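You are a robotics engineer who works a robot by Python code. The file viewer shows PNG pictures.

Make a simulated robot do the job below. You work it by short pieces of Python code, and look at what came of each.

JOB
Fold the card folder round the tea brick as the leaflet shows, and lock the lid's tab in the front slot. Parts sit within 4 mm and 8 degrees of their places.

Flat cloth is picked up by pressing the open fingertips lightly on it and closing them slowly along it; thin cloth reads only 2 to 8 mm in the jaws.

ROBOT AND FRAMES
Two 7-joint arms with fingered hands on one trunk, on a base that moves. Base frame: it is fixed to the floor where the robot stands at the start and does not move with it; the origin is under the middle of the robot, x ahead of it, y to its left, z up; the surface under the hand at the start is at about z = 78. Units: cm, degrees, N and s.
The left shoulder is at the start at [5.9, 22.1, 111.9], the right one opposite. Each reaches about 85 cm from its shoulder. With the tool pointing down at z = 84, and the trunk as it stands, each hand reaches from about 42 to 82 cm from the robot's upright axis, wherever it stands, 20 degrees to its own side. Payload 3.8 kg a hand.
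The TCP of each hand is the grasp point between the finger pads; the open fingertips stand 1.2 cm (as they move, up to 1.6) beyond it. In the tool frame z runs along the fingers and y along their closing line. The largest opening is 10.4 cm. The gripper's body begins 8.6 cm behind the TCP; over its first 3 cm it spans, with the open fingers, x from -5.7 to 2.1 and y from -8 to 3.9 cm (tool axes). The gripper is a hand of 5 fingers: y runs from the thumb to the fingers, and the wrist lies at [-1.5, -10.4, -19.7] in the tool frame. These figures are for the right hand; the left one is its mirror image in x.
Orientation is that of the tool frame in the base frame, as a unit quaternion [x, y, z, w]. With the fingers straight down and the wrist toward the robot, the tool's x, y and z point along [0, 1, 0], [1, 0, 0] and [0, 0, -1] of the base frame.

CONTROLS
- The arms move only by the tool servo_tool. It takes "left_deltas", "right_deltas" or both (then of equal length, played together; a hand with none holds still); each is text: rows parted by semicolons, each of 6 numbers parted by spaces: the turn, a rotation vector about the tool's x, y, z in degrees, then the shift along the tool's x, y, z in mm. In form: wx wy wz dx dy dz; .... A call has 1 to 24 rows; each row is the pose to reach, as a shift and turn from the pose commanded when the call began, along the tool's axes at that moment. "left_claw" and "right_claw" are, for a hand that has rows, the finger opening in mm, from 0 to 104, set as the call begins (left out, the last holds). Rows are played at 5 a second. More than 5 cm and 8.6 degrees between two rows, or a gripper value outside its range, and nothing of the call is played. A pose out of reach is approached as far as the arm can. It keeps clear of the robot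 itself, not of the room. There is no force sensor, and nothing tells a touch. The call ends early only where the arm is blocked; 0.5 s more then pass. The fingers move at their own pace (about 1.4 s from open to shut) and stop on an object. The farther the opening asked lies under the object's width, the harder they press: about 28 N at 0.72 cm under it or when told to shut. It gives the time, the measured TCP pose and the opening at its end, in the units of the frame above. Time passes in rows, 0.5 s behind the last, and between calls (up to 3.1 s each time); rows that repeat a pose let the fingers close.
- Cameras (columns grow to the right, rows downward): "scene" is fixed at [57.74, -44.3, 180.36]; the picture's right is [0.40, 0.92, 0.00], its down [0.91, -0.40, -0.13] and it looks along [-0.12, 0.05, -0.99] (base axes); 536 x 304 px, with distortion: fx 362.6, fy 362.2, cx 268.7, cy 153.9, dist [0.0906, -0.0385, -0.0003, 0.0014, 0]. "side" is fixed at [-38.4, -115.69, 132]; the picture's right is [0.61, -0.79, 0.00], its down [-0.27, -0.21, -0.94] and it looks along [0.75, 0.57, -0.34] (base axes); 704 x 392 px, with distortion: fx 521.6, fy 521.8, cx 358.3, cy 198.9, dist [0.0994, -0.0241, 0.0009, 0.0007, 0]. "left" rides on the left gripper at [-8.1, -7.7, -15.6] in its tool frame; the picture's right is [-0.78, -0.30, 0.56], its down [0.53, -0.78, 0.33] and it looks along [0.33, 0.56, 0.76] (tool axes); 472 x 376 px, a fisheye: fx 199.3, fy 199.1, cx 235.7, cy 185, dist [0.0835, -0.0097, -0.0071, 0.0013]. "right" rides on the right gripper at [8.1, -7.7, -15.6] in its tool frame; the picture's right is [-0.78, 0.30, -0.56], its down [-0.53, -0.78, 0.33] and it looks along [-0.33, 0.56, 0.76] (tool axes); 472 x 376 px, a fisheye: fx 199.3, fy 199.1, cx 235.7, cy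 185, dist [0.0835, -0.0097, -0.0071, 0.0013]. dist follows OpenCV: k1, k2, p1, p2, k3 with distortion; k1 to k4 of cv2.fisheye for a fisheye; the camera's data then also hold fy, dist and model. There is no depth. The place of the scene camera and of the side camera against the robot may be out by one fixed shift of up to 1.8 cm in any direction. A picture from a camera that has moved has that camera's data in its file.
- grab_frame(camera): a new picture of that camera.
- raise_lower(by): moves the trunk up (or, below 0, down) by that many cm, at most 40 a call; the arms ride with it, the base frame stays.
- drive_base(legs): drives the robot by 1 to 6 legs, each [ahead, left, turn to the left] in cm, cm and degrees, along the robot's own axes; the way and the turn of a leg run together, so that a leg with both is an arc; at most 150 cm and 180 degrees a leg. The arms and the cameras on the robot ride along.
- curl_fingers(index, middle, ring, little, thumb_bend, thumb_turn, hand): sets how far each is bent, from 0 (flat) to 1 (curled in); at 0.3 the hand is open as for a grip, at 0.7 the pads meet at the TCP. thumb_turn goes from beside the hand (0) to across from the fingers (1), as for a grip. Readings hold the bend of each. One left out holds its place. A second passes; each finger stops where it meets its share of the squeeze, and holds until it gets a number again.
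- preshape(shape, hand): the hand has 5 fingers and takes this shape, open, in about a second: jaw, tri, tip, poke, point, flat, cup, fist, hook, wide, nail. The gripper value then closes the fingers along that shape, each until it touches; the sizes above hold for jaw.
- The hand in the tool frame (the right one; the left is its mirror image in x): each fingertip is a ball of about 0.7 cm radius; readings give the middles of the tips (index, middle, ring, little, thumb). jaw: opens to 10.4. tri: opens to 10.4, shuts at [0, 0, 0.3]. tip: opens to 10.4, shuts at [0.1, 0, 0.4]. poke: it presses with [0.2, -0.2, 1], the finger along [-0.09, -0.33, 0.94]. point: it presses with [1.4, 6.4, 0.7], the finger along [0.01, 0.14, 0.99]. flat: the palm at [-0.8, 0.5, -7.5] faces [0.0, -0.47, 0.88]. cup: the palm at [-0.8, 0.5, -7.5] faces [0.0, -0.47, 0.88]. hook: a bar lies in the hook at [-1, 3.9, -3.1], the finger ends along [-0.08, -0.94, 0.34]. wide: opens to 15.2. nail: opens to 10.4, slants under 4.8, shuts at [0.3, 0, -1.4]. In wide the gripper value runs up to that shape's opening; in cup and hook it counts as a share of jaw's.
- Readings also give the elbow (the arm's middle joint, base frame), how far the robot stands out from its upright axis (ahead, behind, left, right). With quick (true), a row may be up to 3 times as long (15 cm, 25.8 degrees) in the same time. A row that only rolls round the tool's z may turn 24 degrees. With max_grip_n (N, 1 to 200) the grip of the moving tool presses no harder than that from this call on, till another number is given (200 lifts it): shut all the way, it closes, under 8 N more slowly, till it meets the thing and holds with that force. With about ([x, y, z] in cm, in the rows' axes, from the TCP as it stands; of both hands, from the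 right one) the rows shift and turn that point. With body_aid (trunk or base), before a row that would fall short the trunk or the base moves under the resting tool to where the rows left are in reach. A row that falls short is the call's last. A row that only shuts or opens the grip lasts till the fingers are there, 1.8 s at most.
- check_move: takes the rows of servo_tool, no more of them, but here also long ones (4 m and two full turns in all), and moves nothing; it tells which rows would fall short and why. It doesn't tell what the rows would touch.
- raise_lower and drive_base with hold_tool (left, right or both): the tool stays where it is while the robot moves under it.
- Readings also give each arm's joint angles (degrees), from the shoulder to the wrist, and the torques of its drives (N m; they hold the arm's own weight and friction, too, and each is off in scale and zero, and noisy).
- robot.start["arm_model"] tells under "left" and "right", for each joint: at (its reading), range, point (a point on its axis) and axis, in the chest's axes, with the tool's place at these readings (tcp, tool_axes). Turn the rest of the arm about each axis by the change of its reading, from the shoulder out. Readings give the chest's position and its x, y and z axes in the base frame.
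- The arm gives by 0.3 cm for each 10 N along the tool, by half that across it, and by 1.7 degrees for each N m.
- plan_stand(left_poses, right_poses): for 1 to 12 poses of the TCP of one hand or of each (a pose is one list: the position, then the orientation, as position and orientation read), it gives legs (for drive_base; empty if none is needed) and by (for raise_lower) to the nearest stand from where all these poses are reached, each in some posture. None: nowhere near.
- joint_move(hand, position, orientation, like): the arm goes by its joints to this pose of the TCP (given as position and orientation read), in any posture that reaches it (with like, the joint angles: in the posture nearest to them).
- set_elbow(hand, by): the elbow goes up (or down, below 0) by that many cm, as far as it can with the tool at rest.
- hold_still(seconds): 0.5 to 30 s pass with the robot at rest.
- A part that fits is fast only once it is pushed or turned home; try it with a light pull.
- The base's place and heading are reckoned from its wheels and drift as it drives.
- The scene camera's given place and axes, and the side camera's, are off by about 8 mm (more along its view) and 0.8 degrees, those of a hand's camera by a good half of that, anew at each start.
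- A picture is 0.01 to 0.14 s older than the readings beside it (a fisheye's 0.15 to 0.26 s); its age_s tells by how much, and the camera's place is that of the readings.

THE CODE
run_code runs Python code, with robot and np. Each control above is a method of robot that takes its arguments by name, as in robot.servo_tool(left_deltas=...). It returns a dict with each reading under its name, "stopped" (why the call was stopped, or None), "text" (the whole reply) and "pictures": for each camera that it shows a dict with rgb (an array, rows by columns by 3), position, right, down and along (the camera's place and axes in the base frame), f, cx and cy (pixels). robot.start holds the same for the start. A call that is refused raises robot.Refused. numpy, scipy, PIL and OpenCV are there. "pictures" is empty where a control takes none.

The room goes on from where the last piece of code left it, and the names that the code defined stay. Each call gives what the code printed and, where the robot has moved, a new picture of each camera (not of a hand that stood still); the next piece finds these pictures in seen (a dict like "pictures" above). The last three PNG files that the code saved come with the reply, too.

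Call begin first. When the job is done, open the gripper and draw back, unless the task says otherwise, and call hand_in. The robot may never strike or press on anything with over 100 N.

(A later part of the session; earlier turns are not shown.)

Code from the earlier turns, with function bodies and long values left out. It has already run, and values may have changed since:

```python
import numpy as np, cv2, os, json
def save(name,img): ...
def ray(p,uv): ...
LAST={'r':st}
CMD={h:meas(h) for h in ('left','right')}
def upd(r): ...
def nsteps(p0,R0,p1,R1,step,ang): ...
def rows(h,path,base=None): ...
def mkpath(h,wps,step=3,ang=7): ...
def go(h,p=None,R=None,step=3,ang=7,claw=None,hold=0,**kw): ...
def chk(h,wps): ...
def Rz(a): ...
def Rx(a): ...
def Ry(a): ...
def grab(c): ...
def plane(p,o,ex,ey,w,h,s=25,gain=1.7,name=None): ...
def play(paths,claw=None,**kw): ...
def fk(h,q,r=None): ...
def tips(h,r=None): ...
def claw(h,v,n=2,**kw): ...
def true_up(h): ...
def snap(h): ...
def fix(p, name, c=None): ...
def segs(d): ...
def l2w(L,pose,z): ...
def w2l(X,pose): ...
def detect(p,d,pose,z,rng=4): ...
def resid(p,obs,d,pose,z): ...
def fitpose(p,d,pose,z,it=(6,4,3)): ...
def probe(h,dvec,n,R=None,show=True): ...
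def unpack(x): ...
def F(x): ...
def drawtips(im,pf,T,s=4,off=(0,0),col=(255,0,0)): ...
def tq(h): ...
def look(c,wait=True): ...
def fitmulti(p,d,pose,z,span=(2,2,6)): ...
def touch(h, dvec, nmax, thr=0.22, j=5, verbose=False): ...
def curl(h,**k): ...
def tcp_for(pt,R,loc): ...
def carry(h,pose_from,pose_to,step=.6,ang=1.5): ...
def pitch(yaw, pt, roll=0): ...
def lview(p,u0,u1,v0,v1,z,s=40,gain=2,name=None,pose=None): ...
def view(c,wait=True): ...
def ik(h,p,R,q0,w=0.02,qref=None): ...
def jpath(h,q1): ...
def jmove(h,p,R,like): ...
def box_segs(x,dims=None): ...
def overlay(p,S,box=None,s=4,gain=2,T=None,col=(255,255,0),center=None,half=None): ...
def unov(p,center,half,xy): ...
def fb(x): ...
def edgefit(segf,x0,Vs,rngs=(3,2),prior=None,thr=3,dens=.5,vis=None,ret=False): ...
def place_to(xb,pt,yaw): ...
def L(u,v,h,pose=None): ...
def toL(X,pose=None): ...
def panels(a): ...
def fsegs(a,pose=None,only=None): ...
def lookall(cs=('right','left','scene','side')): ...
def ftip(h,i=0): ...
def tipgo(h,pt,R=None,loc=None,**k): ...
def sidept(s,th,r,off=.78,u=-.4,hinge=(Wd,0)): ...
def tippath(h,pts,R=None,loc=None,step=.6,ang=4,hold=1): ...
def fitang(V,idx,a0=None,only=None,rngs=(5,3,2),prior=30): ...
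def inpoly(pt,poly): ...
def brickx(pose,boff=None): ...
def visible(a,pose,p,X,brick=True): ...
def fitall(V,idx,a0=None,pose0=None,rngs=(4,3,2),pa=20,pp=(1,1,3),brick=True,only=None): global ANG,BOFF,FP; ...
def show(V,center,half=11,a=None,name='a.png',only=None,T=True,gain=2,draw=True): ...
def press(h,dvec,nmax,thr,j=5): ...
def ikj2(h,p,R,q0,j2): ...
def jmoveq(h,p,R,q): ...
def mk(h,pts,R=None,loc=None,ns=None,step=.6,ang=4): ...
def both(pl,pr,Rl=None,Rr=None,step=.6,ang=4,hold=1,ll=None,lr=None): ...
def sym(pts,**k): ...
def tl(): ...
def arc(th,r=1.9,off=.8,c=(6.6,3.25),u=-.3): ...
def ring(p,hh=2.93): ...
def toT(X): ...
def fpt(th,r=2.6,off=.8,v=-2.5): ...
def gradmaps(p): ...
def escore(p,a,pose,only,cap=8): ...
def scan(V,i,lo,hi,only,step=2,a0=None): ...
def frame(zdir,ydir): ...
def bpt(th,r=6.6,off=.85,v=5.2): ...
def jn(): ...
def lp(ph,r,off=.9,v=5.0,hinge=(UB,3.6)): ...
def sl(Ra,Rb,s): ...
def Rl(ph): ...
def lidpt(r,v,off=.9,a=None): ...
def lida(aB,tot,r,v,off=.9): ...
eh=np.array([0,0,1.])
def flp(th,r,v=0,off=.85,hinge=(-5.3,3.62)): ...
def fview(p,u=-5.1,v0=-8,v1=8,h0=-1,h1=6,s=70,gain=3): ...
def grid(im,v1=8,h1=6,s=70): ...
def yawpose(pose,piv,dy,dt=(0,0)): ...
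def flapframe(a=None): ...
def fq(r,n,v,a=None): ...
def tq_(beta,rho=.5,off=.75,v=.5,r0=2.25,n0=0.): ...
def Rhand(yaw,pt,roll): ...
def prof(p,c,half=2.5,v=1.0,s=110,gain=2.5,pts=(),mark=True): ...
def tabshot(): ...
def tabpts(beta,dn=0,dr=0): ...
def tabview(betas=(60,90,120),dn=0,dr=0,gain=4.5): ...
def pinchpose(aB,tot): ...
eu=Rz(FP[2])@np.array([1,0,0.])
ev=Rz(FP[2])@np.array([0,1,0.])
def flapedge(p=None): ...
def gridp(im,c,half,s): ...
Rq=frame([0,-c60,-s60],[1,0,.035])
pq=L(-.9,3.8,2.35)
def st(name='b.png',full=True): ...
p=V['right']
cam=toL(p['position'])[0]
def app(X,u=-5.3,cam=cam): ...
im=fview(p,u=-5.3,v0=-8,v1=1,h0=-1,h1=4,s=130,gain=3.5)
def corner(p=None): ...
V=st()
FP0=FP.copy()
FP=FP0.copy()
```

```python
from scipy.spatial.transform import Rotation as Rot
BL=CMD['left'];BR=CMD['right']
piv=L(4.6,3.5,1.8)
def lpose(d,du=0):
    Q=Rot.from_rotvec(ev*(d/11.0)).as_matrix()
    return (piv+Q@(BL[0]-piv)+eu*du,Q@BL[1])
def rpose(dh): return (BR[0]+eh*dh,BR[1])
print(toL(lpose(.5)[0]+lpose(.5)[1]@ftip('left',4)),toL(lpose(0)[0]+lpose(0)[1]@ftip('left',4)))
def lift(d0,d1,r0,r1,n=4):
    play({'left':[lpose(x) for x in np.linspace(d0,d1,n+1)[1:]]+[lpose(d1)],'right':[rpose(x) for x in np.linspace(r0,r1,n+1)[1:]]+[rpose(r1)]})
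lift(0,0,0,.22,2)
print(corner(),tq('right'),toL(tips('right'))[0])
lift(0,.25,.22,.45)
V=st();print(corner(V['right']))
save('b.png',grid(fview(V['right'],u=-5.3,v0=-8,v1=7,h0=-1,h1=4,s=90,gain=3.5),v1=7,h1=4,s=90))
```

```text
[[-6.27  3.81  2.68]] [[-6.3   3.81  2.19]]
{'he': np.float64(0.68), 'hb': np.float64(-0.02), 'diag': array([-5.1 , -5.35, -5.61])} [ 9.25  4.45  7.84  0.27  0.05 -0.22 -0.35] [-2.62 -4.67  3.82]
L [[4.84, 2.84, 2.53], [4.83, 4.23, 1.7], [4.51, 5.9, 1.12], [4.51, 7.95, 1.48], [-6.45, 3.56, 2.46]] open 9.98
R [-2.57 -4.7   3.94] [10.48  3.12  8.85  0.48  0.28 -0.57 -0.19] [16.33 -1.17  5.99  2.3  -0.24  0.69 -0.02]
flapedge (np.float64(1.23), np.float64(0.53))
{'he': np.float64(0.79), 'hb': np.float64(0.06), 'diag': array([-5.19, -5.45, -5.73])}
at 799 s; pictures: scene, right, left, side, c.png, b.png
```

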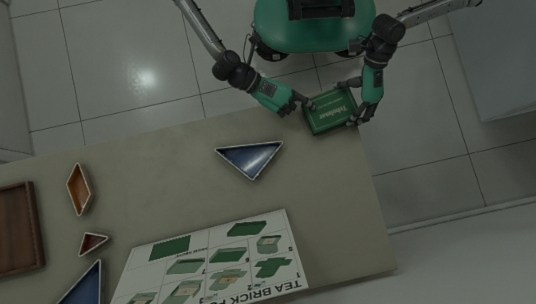

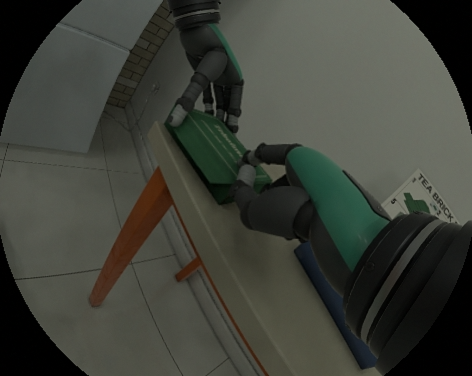

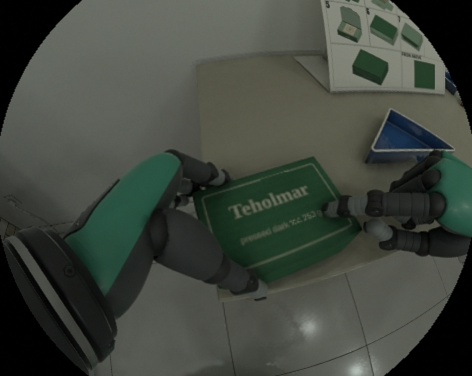

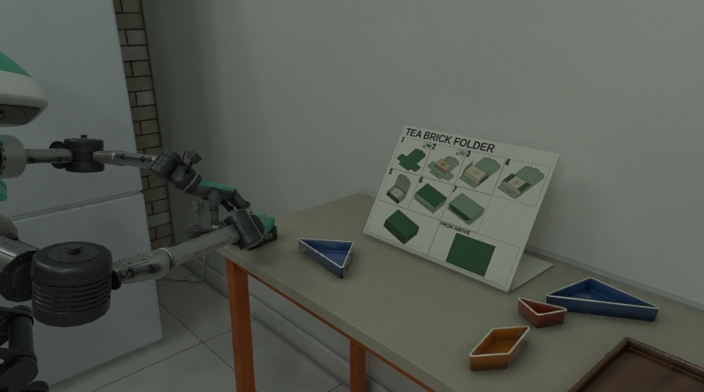

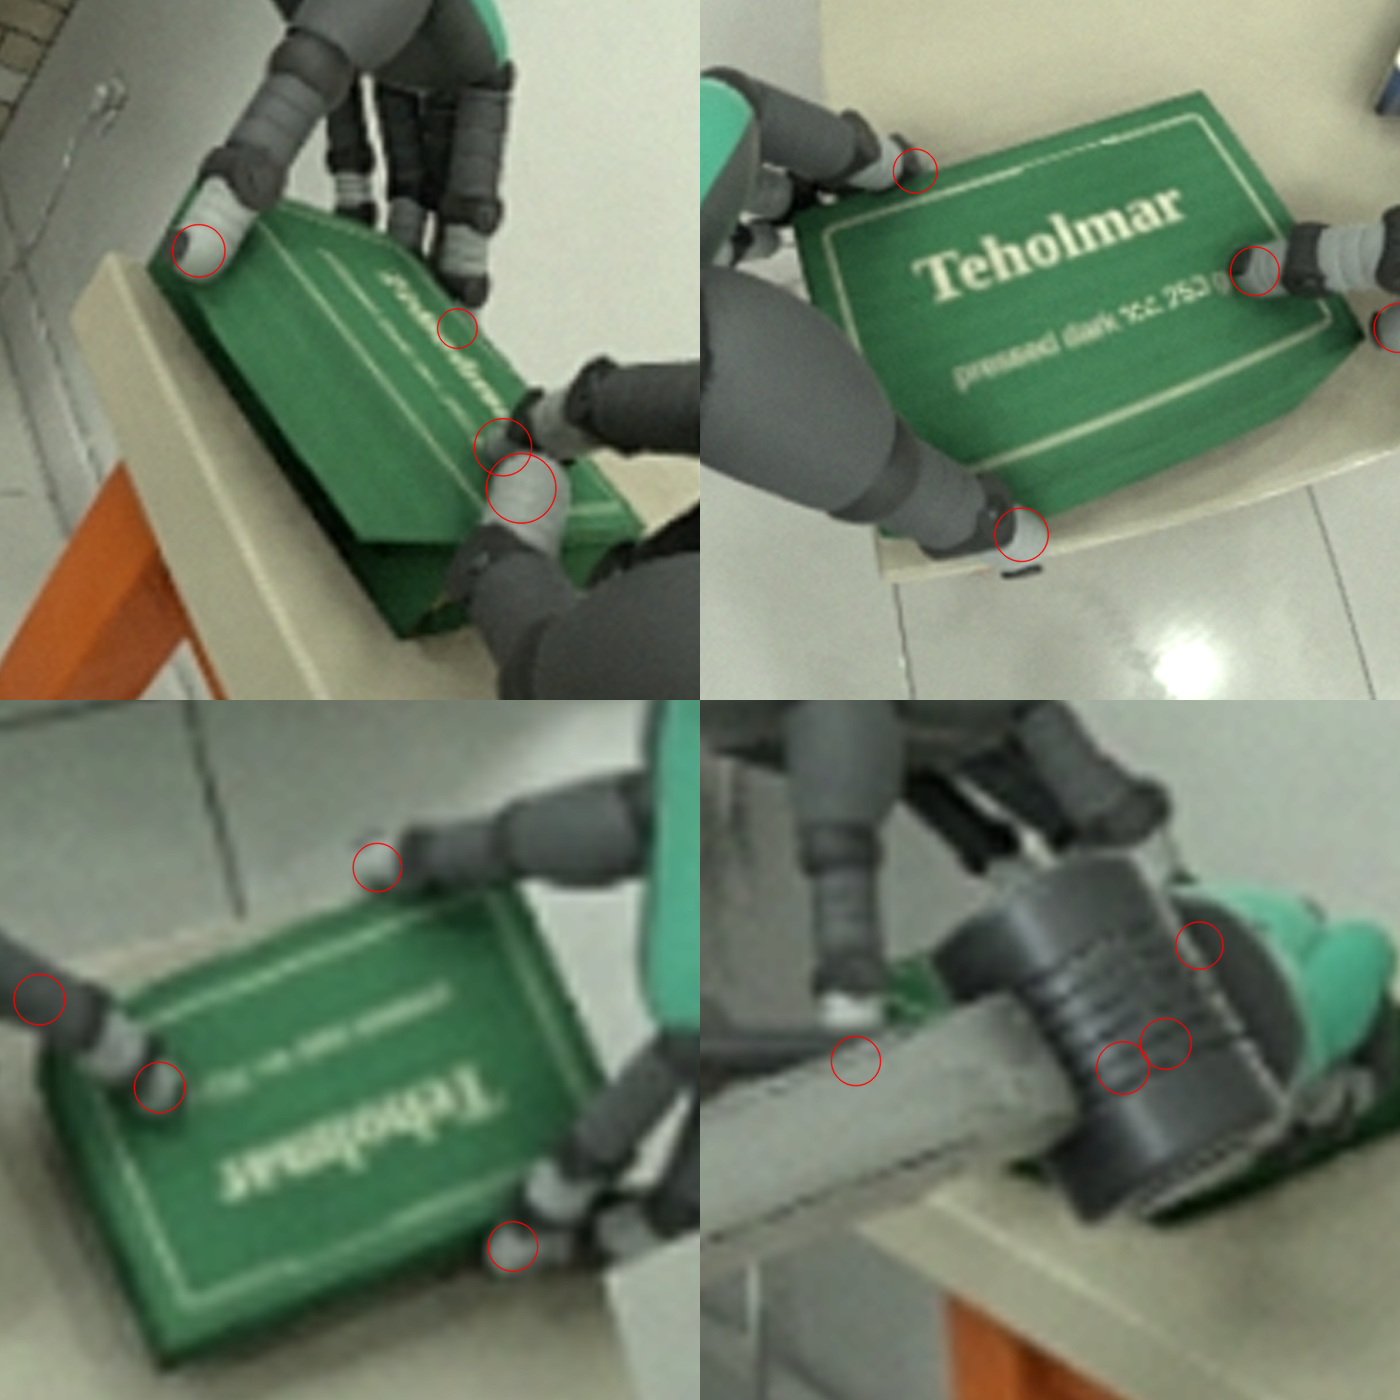

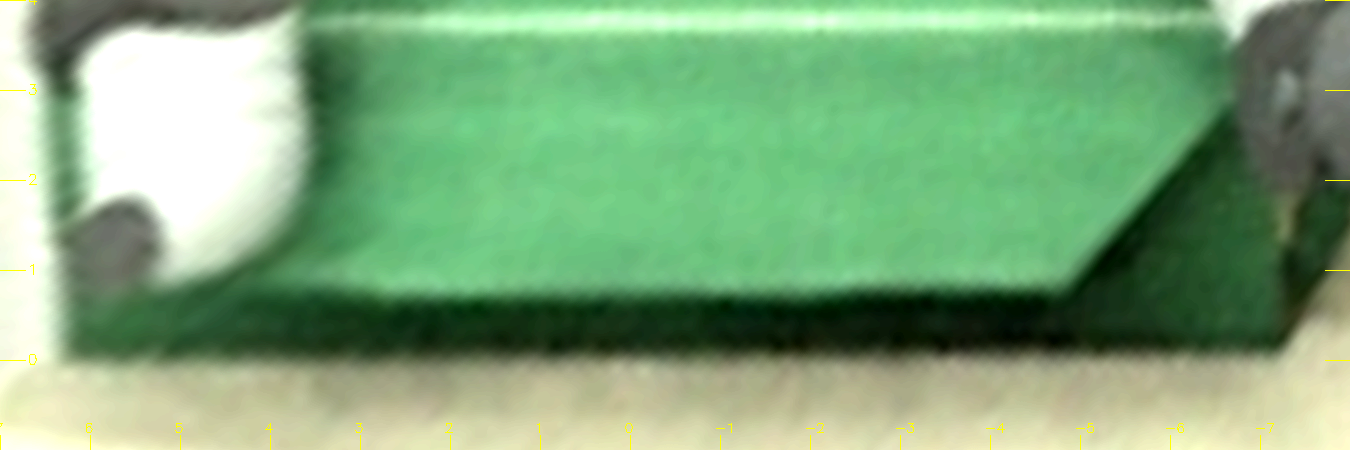

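```python
claw('left',80,n=6,max_grip_n=6)
for i in range(3):
    upd(robot.hold_still(seconds=.5));print(LAST['r']['left_opening'],toL(tips('left'))[:,0].round(2))
V=st();print(corner(V['right']))
save('b.png',grid(fview(V['right'],u=-5.3,v0=-8,v1=7,h0=-1,h1=4,s=90,gain=3.5),v1=7,h1=4,s=90))
```

```text
9.48 [ 4.96  4.62  4.62  4.5  -6.21]
9.48 [ 4.96  4.62  4.62  4.5  -6.21]
9.66 [ 4.96  4.62  4.61  4.49 -6.21]
L [[4.97, 2.76, 2.37], [4.63, 4.28, 1.53], [4.62, 5.88, 1.02], [4.5, 7.95, 1.42], [-6.2, 3.55, 2.51]] open 9.51
R [-2.52 -4.78  3.95] [11.18  2.7   9.59  0.65  0.49 -0.72 -0.14] [16.04 -1.73  5.93  1.45 -0.28  0.65 -0.04]
flapedge (np.float64(1.29), np.float64(0.55))
{'he': np.float64(0.86), 'hb': np.float64(0.08), 'diag': array([-5.15, -5.43, -5.7 ])}
at 802 s; pictures: scene, side, c.png, b.png
```

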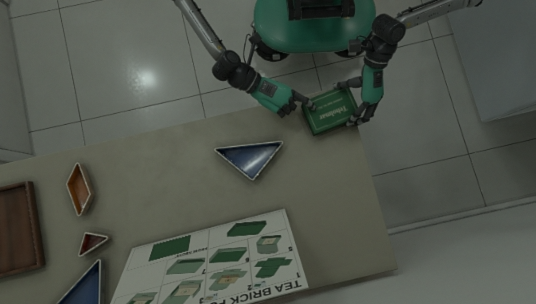

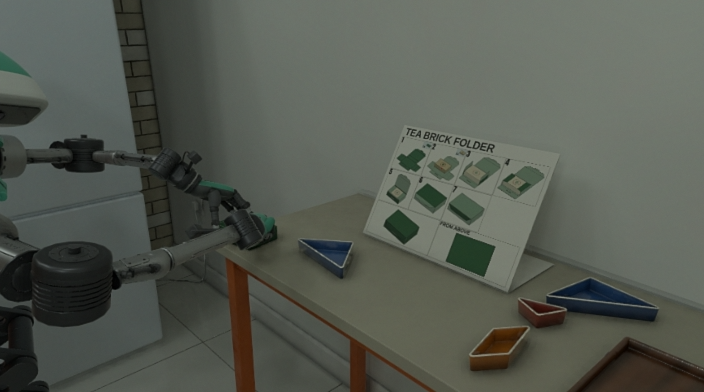

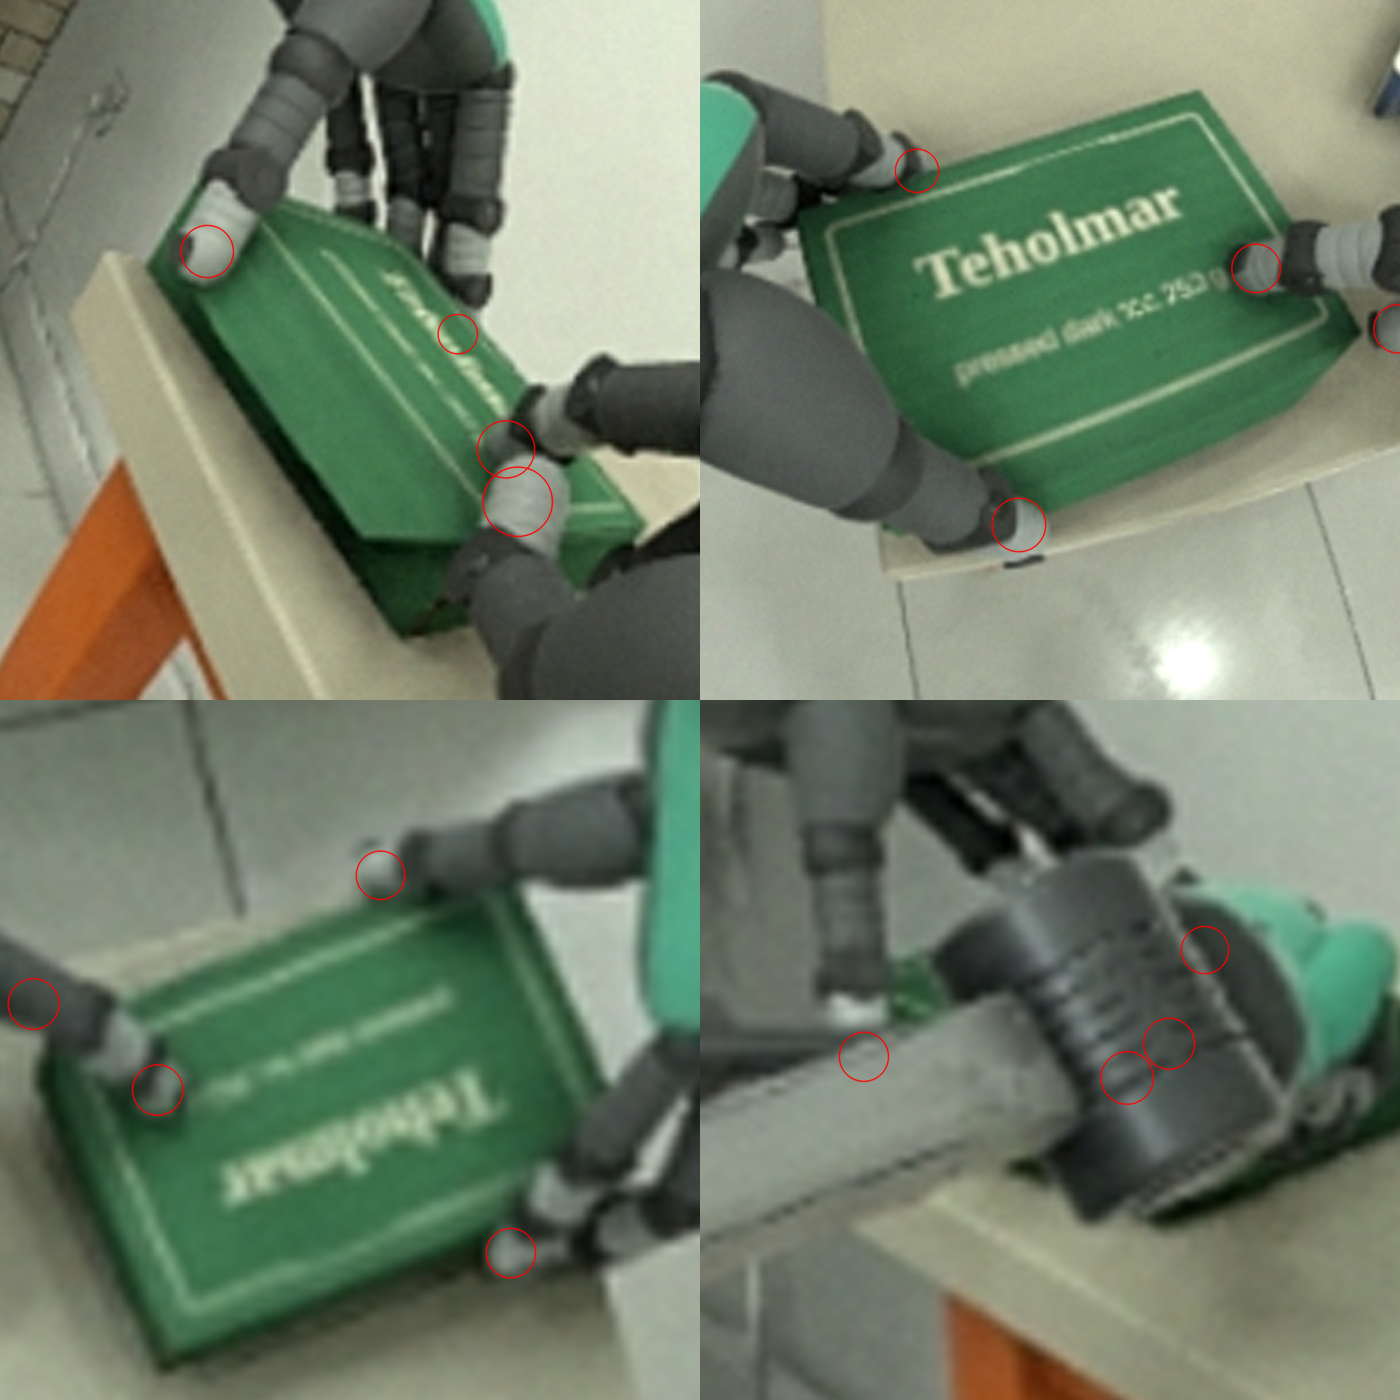

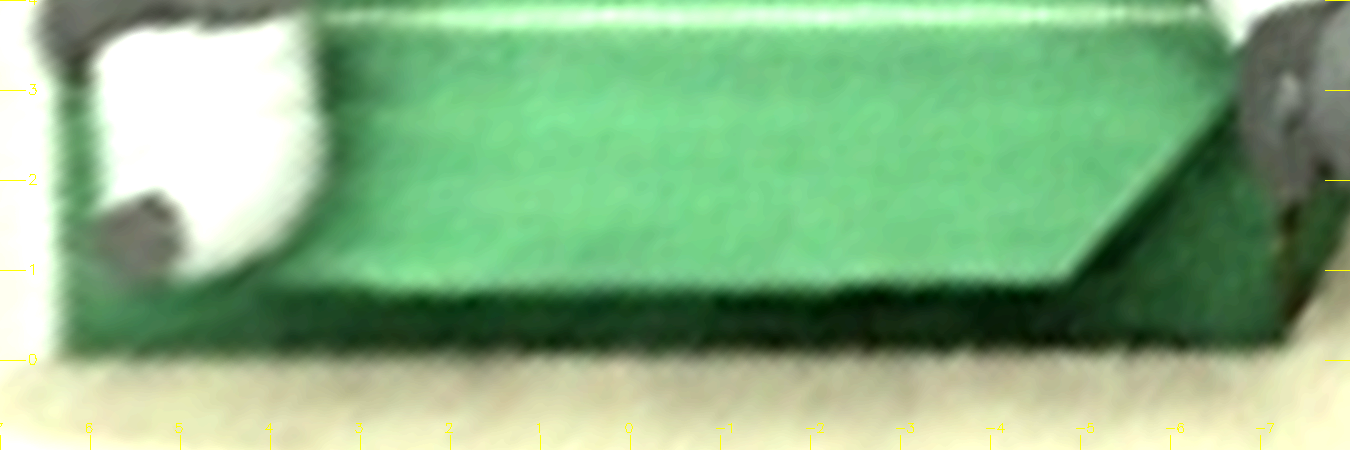

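```python
lift(.25,.4,.45,.68,n=5)
V=st();print(corner(V['right']))
save('b.png',grid(fview(V['right'],u=-5.3,v0=-8,v1=7,h0=-1,h1=4,s=90,gain=4.5),v1=7,h1=4,s=90))
```

```text
L [[4.77, 2.89, 2.48], [4.59, 4.29, 1.52], [4.48, 5.81, 1.0], [4.45, 7.96, 1.42], [-6.23, 3.53, 2.57]] open 9.51
R [-2.41 -4.59  4.21] [10.89  2.38  9.75  0.58  0.62 -0.77 -0.16] [17.08 -1.2   6.61  1.41 -0.55  0.73 -0.02]
flapedge (np.float64(1.31), np.float64(0.52))
{'he': np.float64(0.87), 'hb': np.float64(0.04), 'diag': array([-5.36, -5.61, -5.87])}
at 804 s; pictures: scene, right, side, c.png, b.png
```

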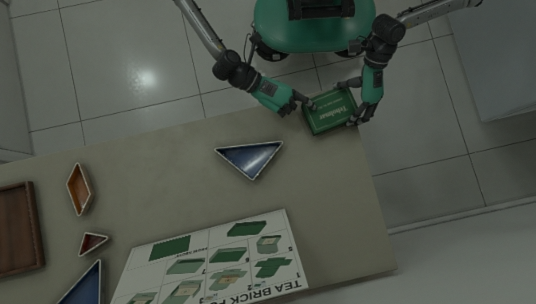

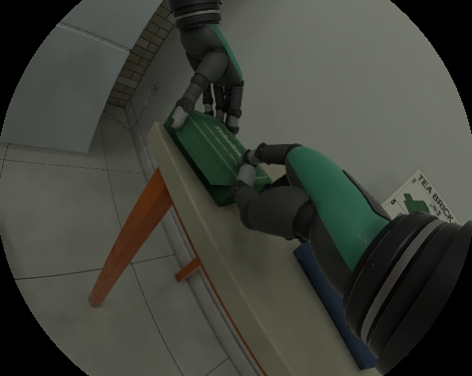

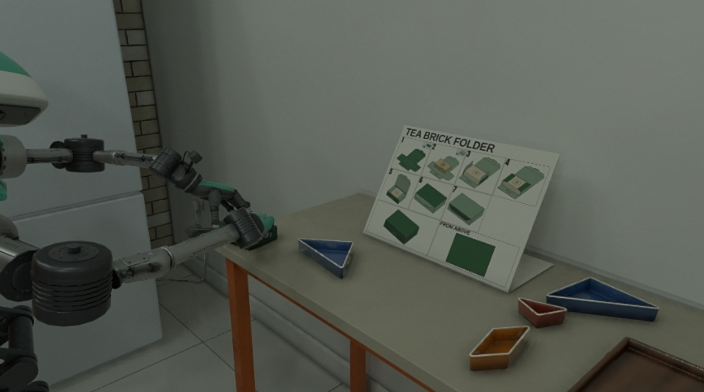

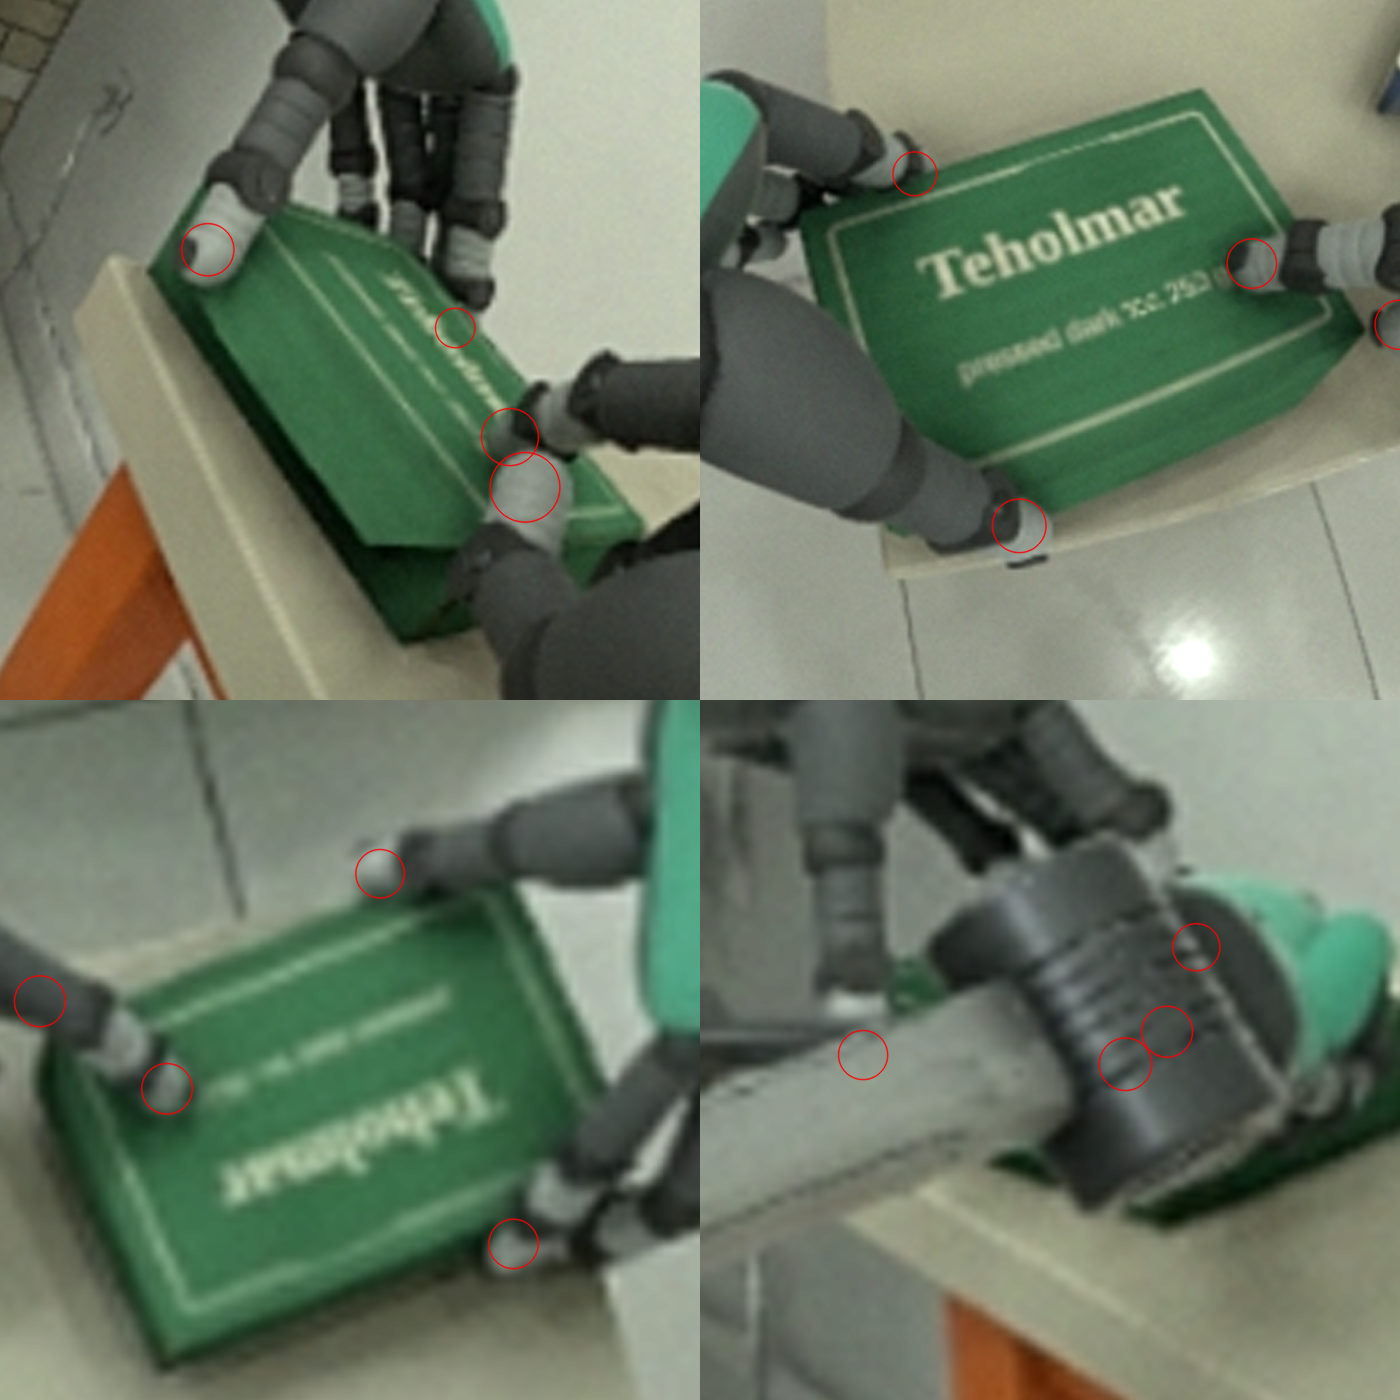

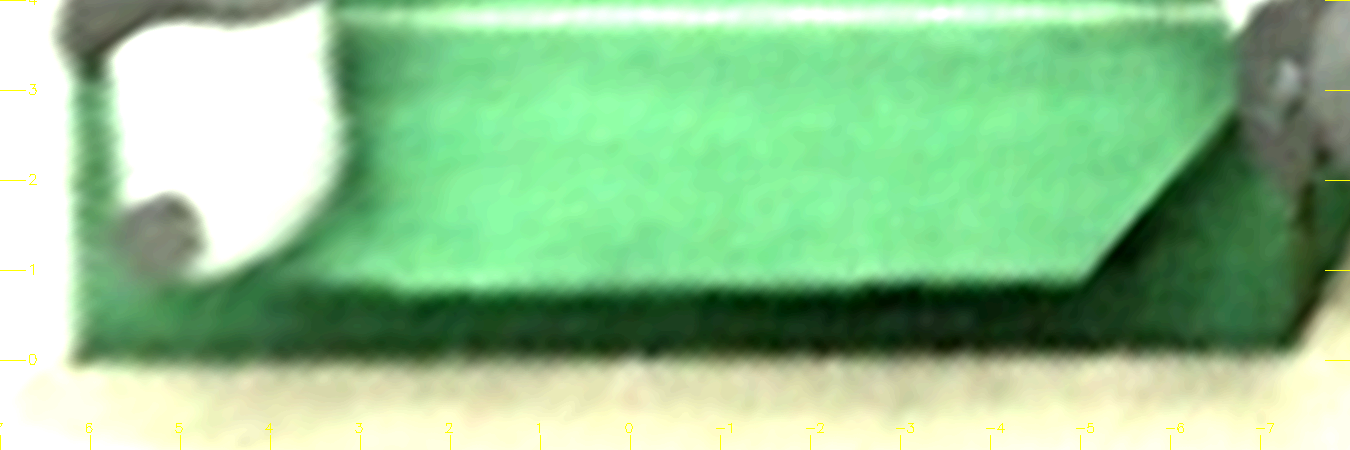

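```python
def corner(p=None):
    from scipy.ndimage import gaussian_filter
    p=look('right') if p is None else p
    s=100;im=fview(p,u=-5.3,v0=-8,v1=0,h0=-1,h1=4,s=s,gain=1).astype(float)[...,1]
    im=gaussian_filter(im,4)
    col=im[:,280:440].mean(1);g=np.gradient(col);i=np.argmin(g[150:400])+150;j=np.argmax(g[i:])+i;he=4-i/s;hb=4-j/s
    out=[]
    for dh in (.4,.7,1.0):
        row=im[int(i-dh*s)];k=np.argmin(np.gradient(row)[420:660])+420;out.append(-k/s)
    return dict(gap=float(round(he-hb,2)),hb=float(round(hb,2)),diag=np.round(out,2).tolist())
lift(.4,.68,.68,.76,n=5)
V=st();print(corner(V['right']))
save('b.png',grid(fview(V['right'],u=-5.3,v0=-8,v1=7,h0=-1,h1=4,s=90,gain=4.5),v1=7,h1=4,s=90))
```

```text
L [[4.86, 2.89, 2.4], [4.65, 4.29, 1.43], [4.53, 5.8, 0.91], [4.51, 7.96, 1.32], [-6.14, 3.54, 2.79]] open 9.51
R [-2.38 -4.64  4.24] [10.91  2.96  9.62  0.58  0.58 -0.75 -0.17] [16.84 -1.45  6.35  1.64 -0.38  0.77 -0.03]
flapedge (np.float64(1.57), np.float64(0.51))
{'gap': 1.12, 'hb': 0.04, 'diag': [-5.35, -5.67, -5.95]}
at 806 s; pictures: scene, side, c.png, b.png
```

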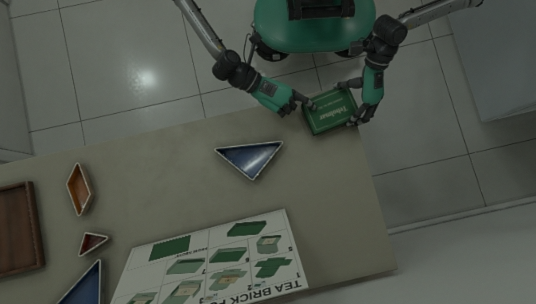

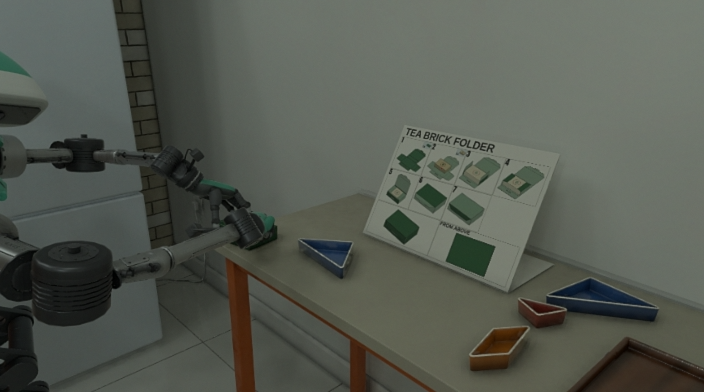

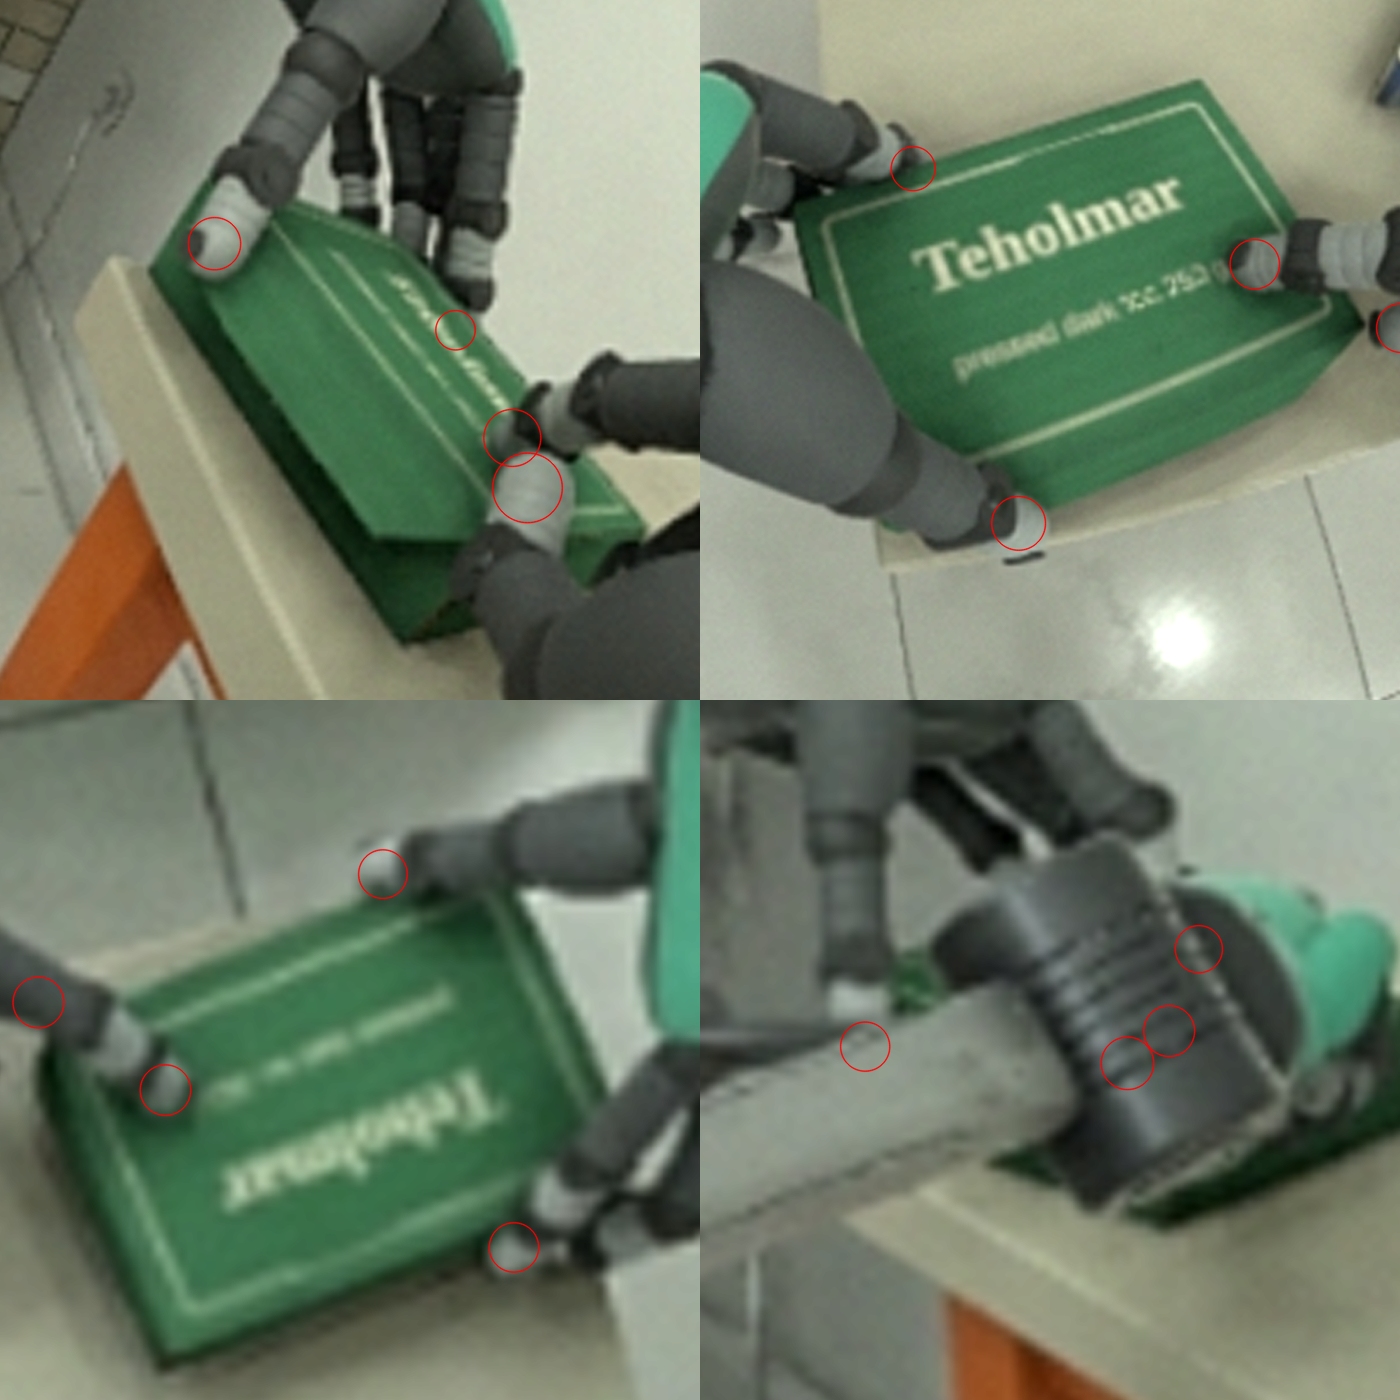

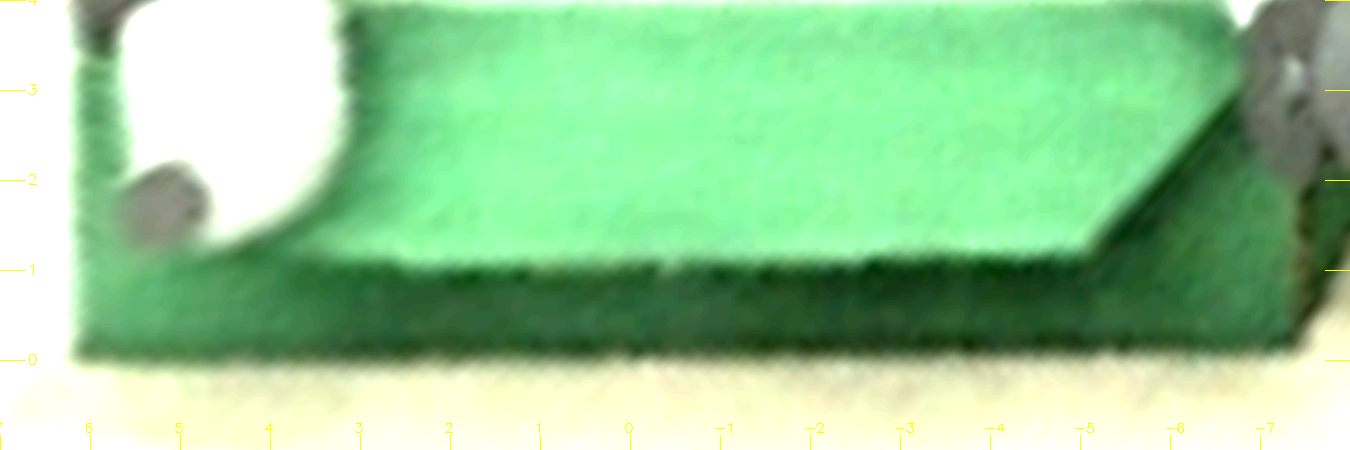

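```python
lift(.68,.86,.76,.92,n=5)
V=st();print(corner(V['right']))
save('b.png',grid(fview(V['right'],u=-5.3,v0=-8,v1=7,h0=-1,h1=4,s=90,gain=6),v1=7,h1=4,s=90))
```

```text
L [[5.01, 2.87, 2.41], [4.79, 4.39, 1.44], [4.57, 5.9, 0.97], [4.42, 8.05, 1.33], [-6.36, 3.62, 2.95]] open 9.67
R [-2.52 -4.54  4.47] [11.01  2.73  9.73  0.74  0.65 -0.78 -0.18] [16.86 -1.85  6.38  2.06 -0.19  0.84  0.03]
flapedge (np.float64(1.7), np.float64(0.48))
{'gap': 1.28, 'hb': -0.01, 'diag': [-5.37, -5.65, -5.9]}
at 808 s; pictures: scene, side, c.png, b.png
```

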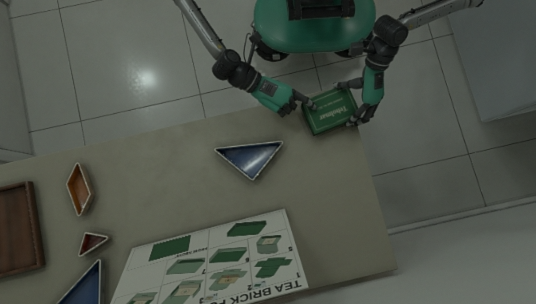

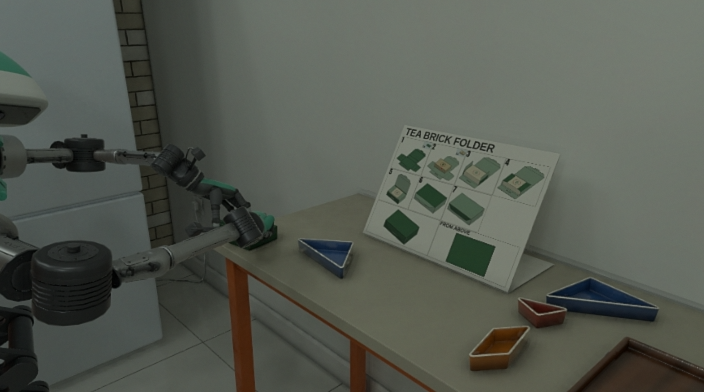

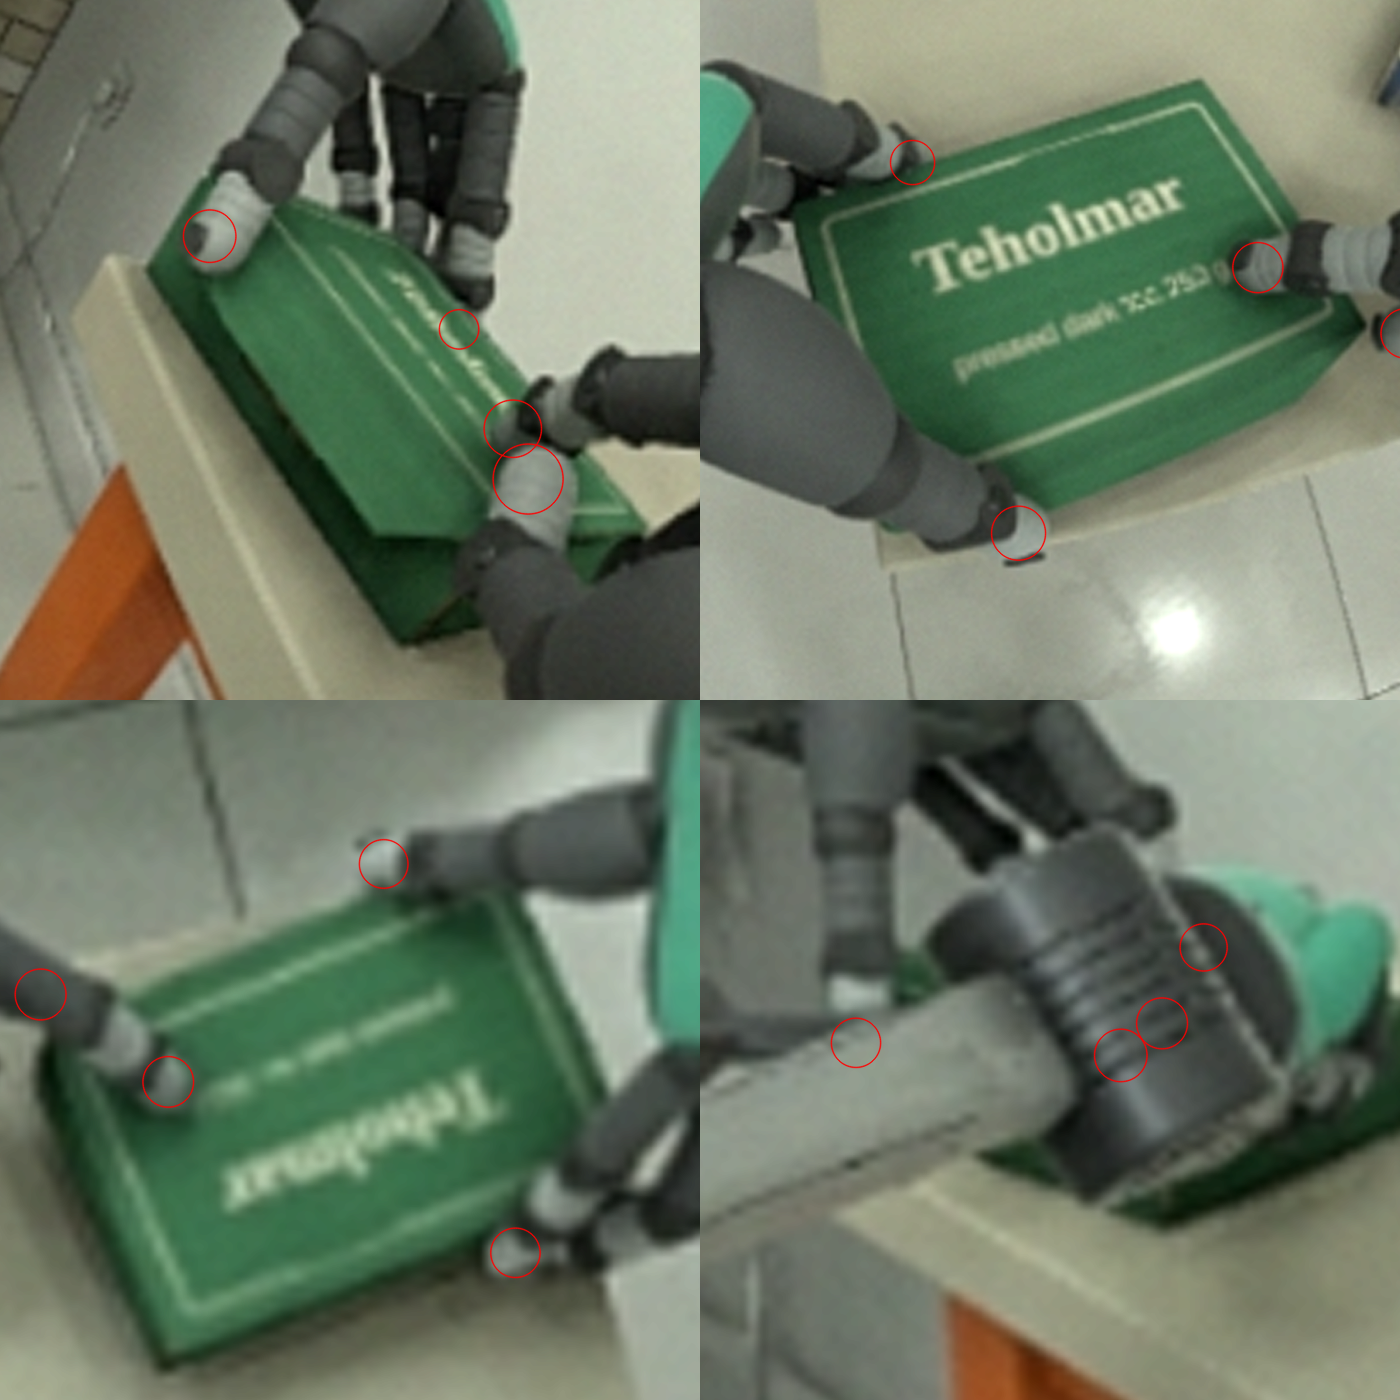

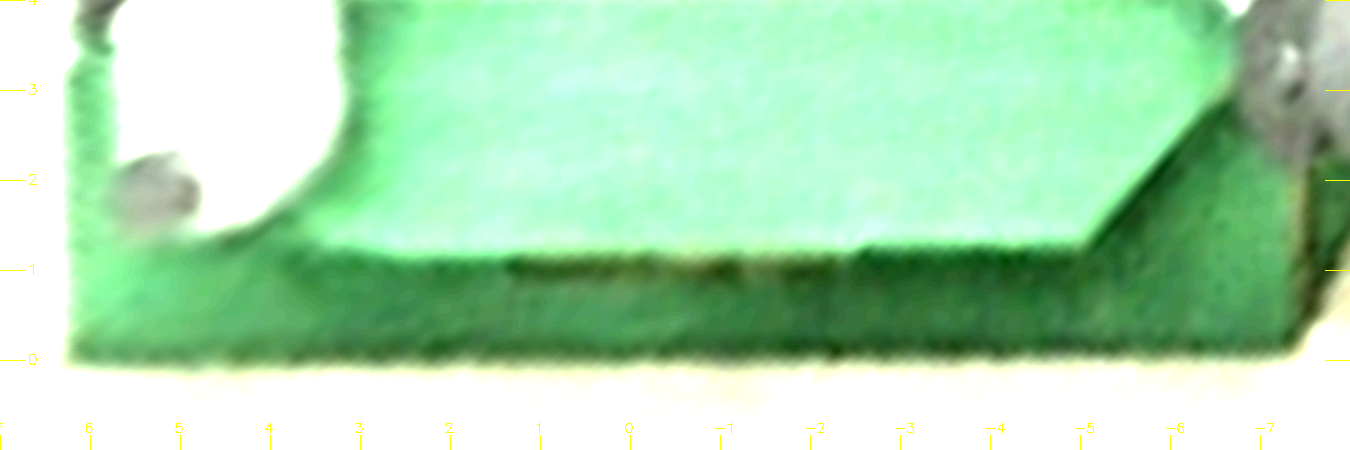

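```python
def zoomslot(p,name='b.png',gain=6):
    save(name,grid(fview(p,u=-5.0,v0=-5,v1=4,h0=-.5,h1=3,s=150,gain=gain),v1=4,h1=3,s=150))
lift(.86,1.06,.92,1.08,n=5)
V=st();print(corner(V['right']))
zoomslot(V['right'])
```

```text
L [[4.61, 2.59, 2.24], [4.59, 4.09, 1.36], [4.35, 5.58, 0.79], [4.09, 7.77, 1.32], [-6.38, 3.36, 3.02]] open 9.56
R [-2.55 -4.72  4.63] [10.8   3.04  9.82  0.65  0.62 -0.78 -0.16] [18.41 -1.81  7.81  1.88 -0.65  1.05  0.03]
flapedge (np.float64(1.94), np.float64(0.54))
{'gap': 1.47, 'hb': 0.05, 'diag': [-5.39, -5.64, -5.94]}
at 810 s; pictures: scene, side, c.png, b.png
```

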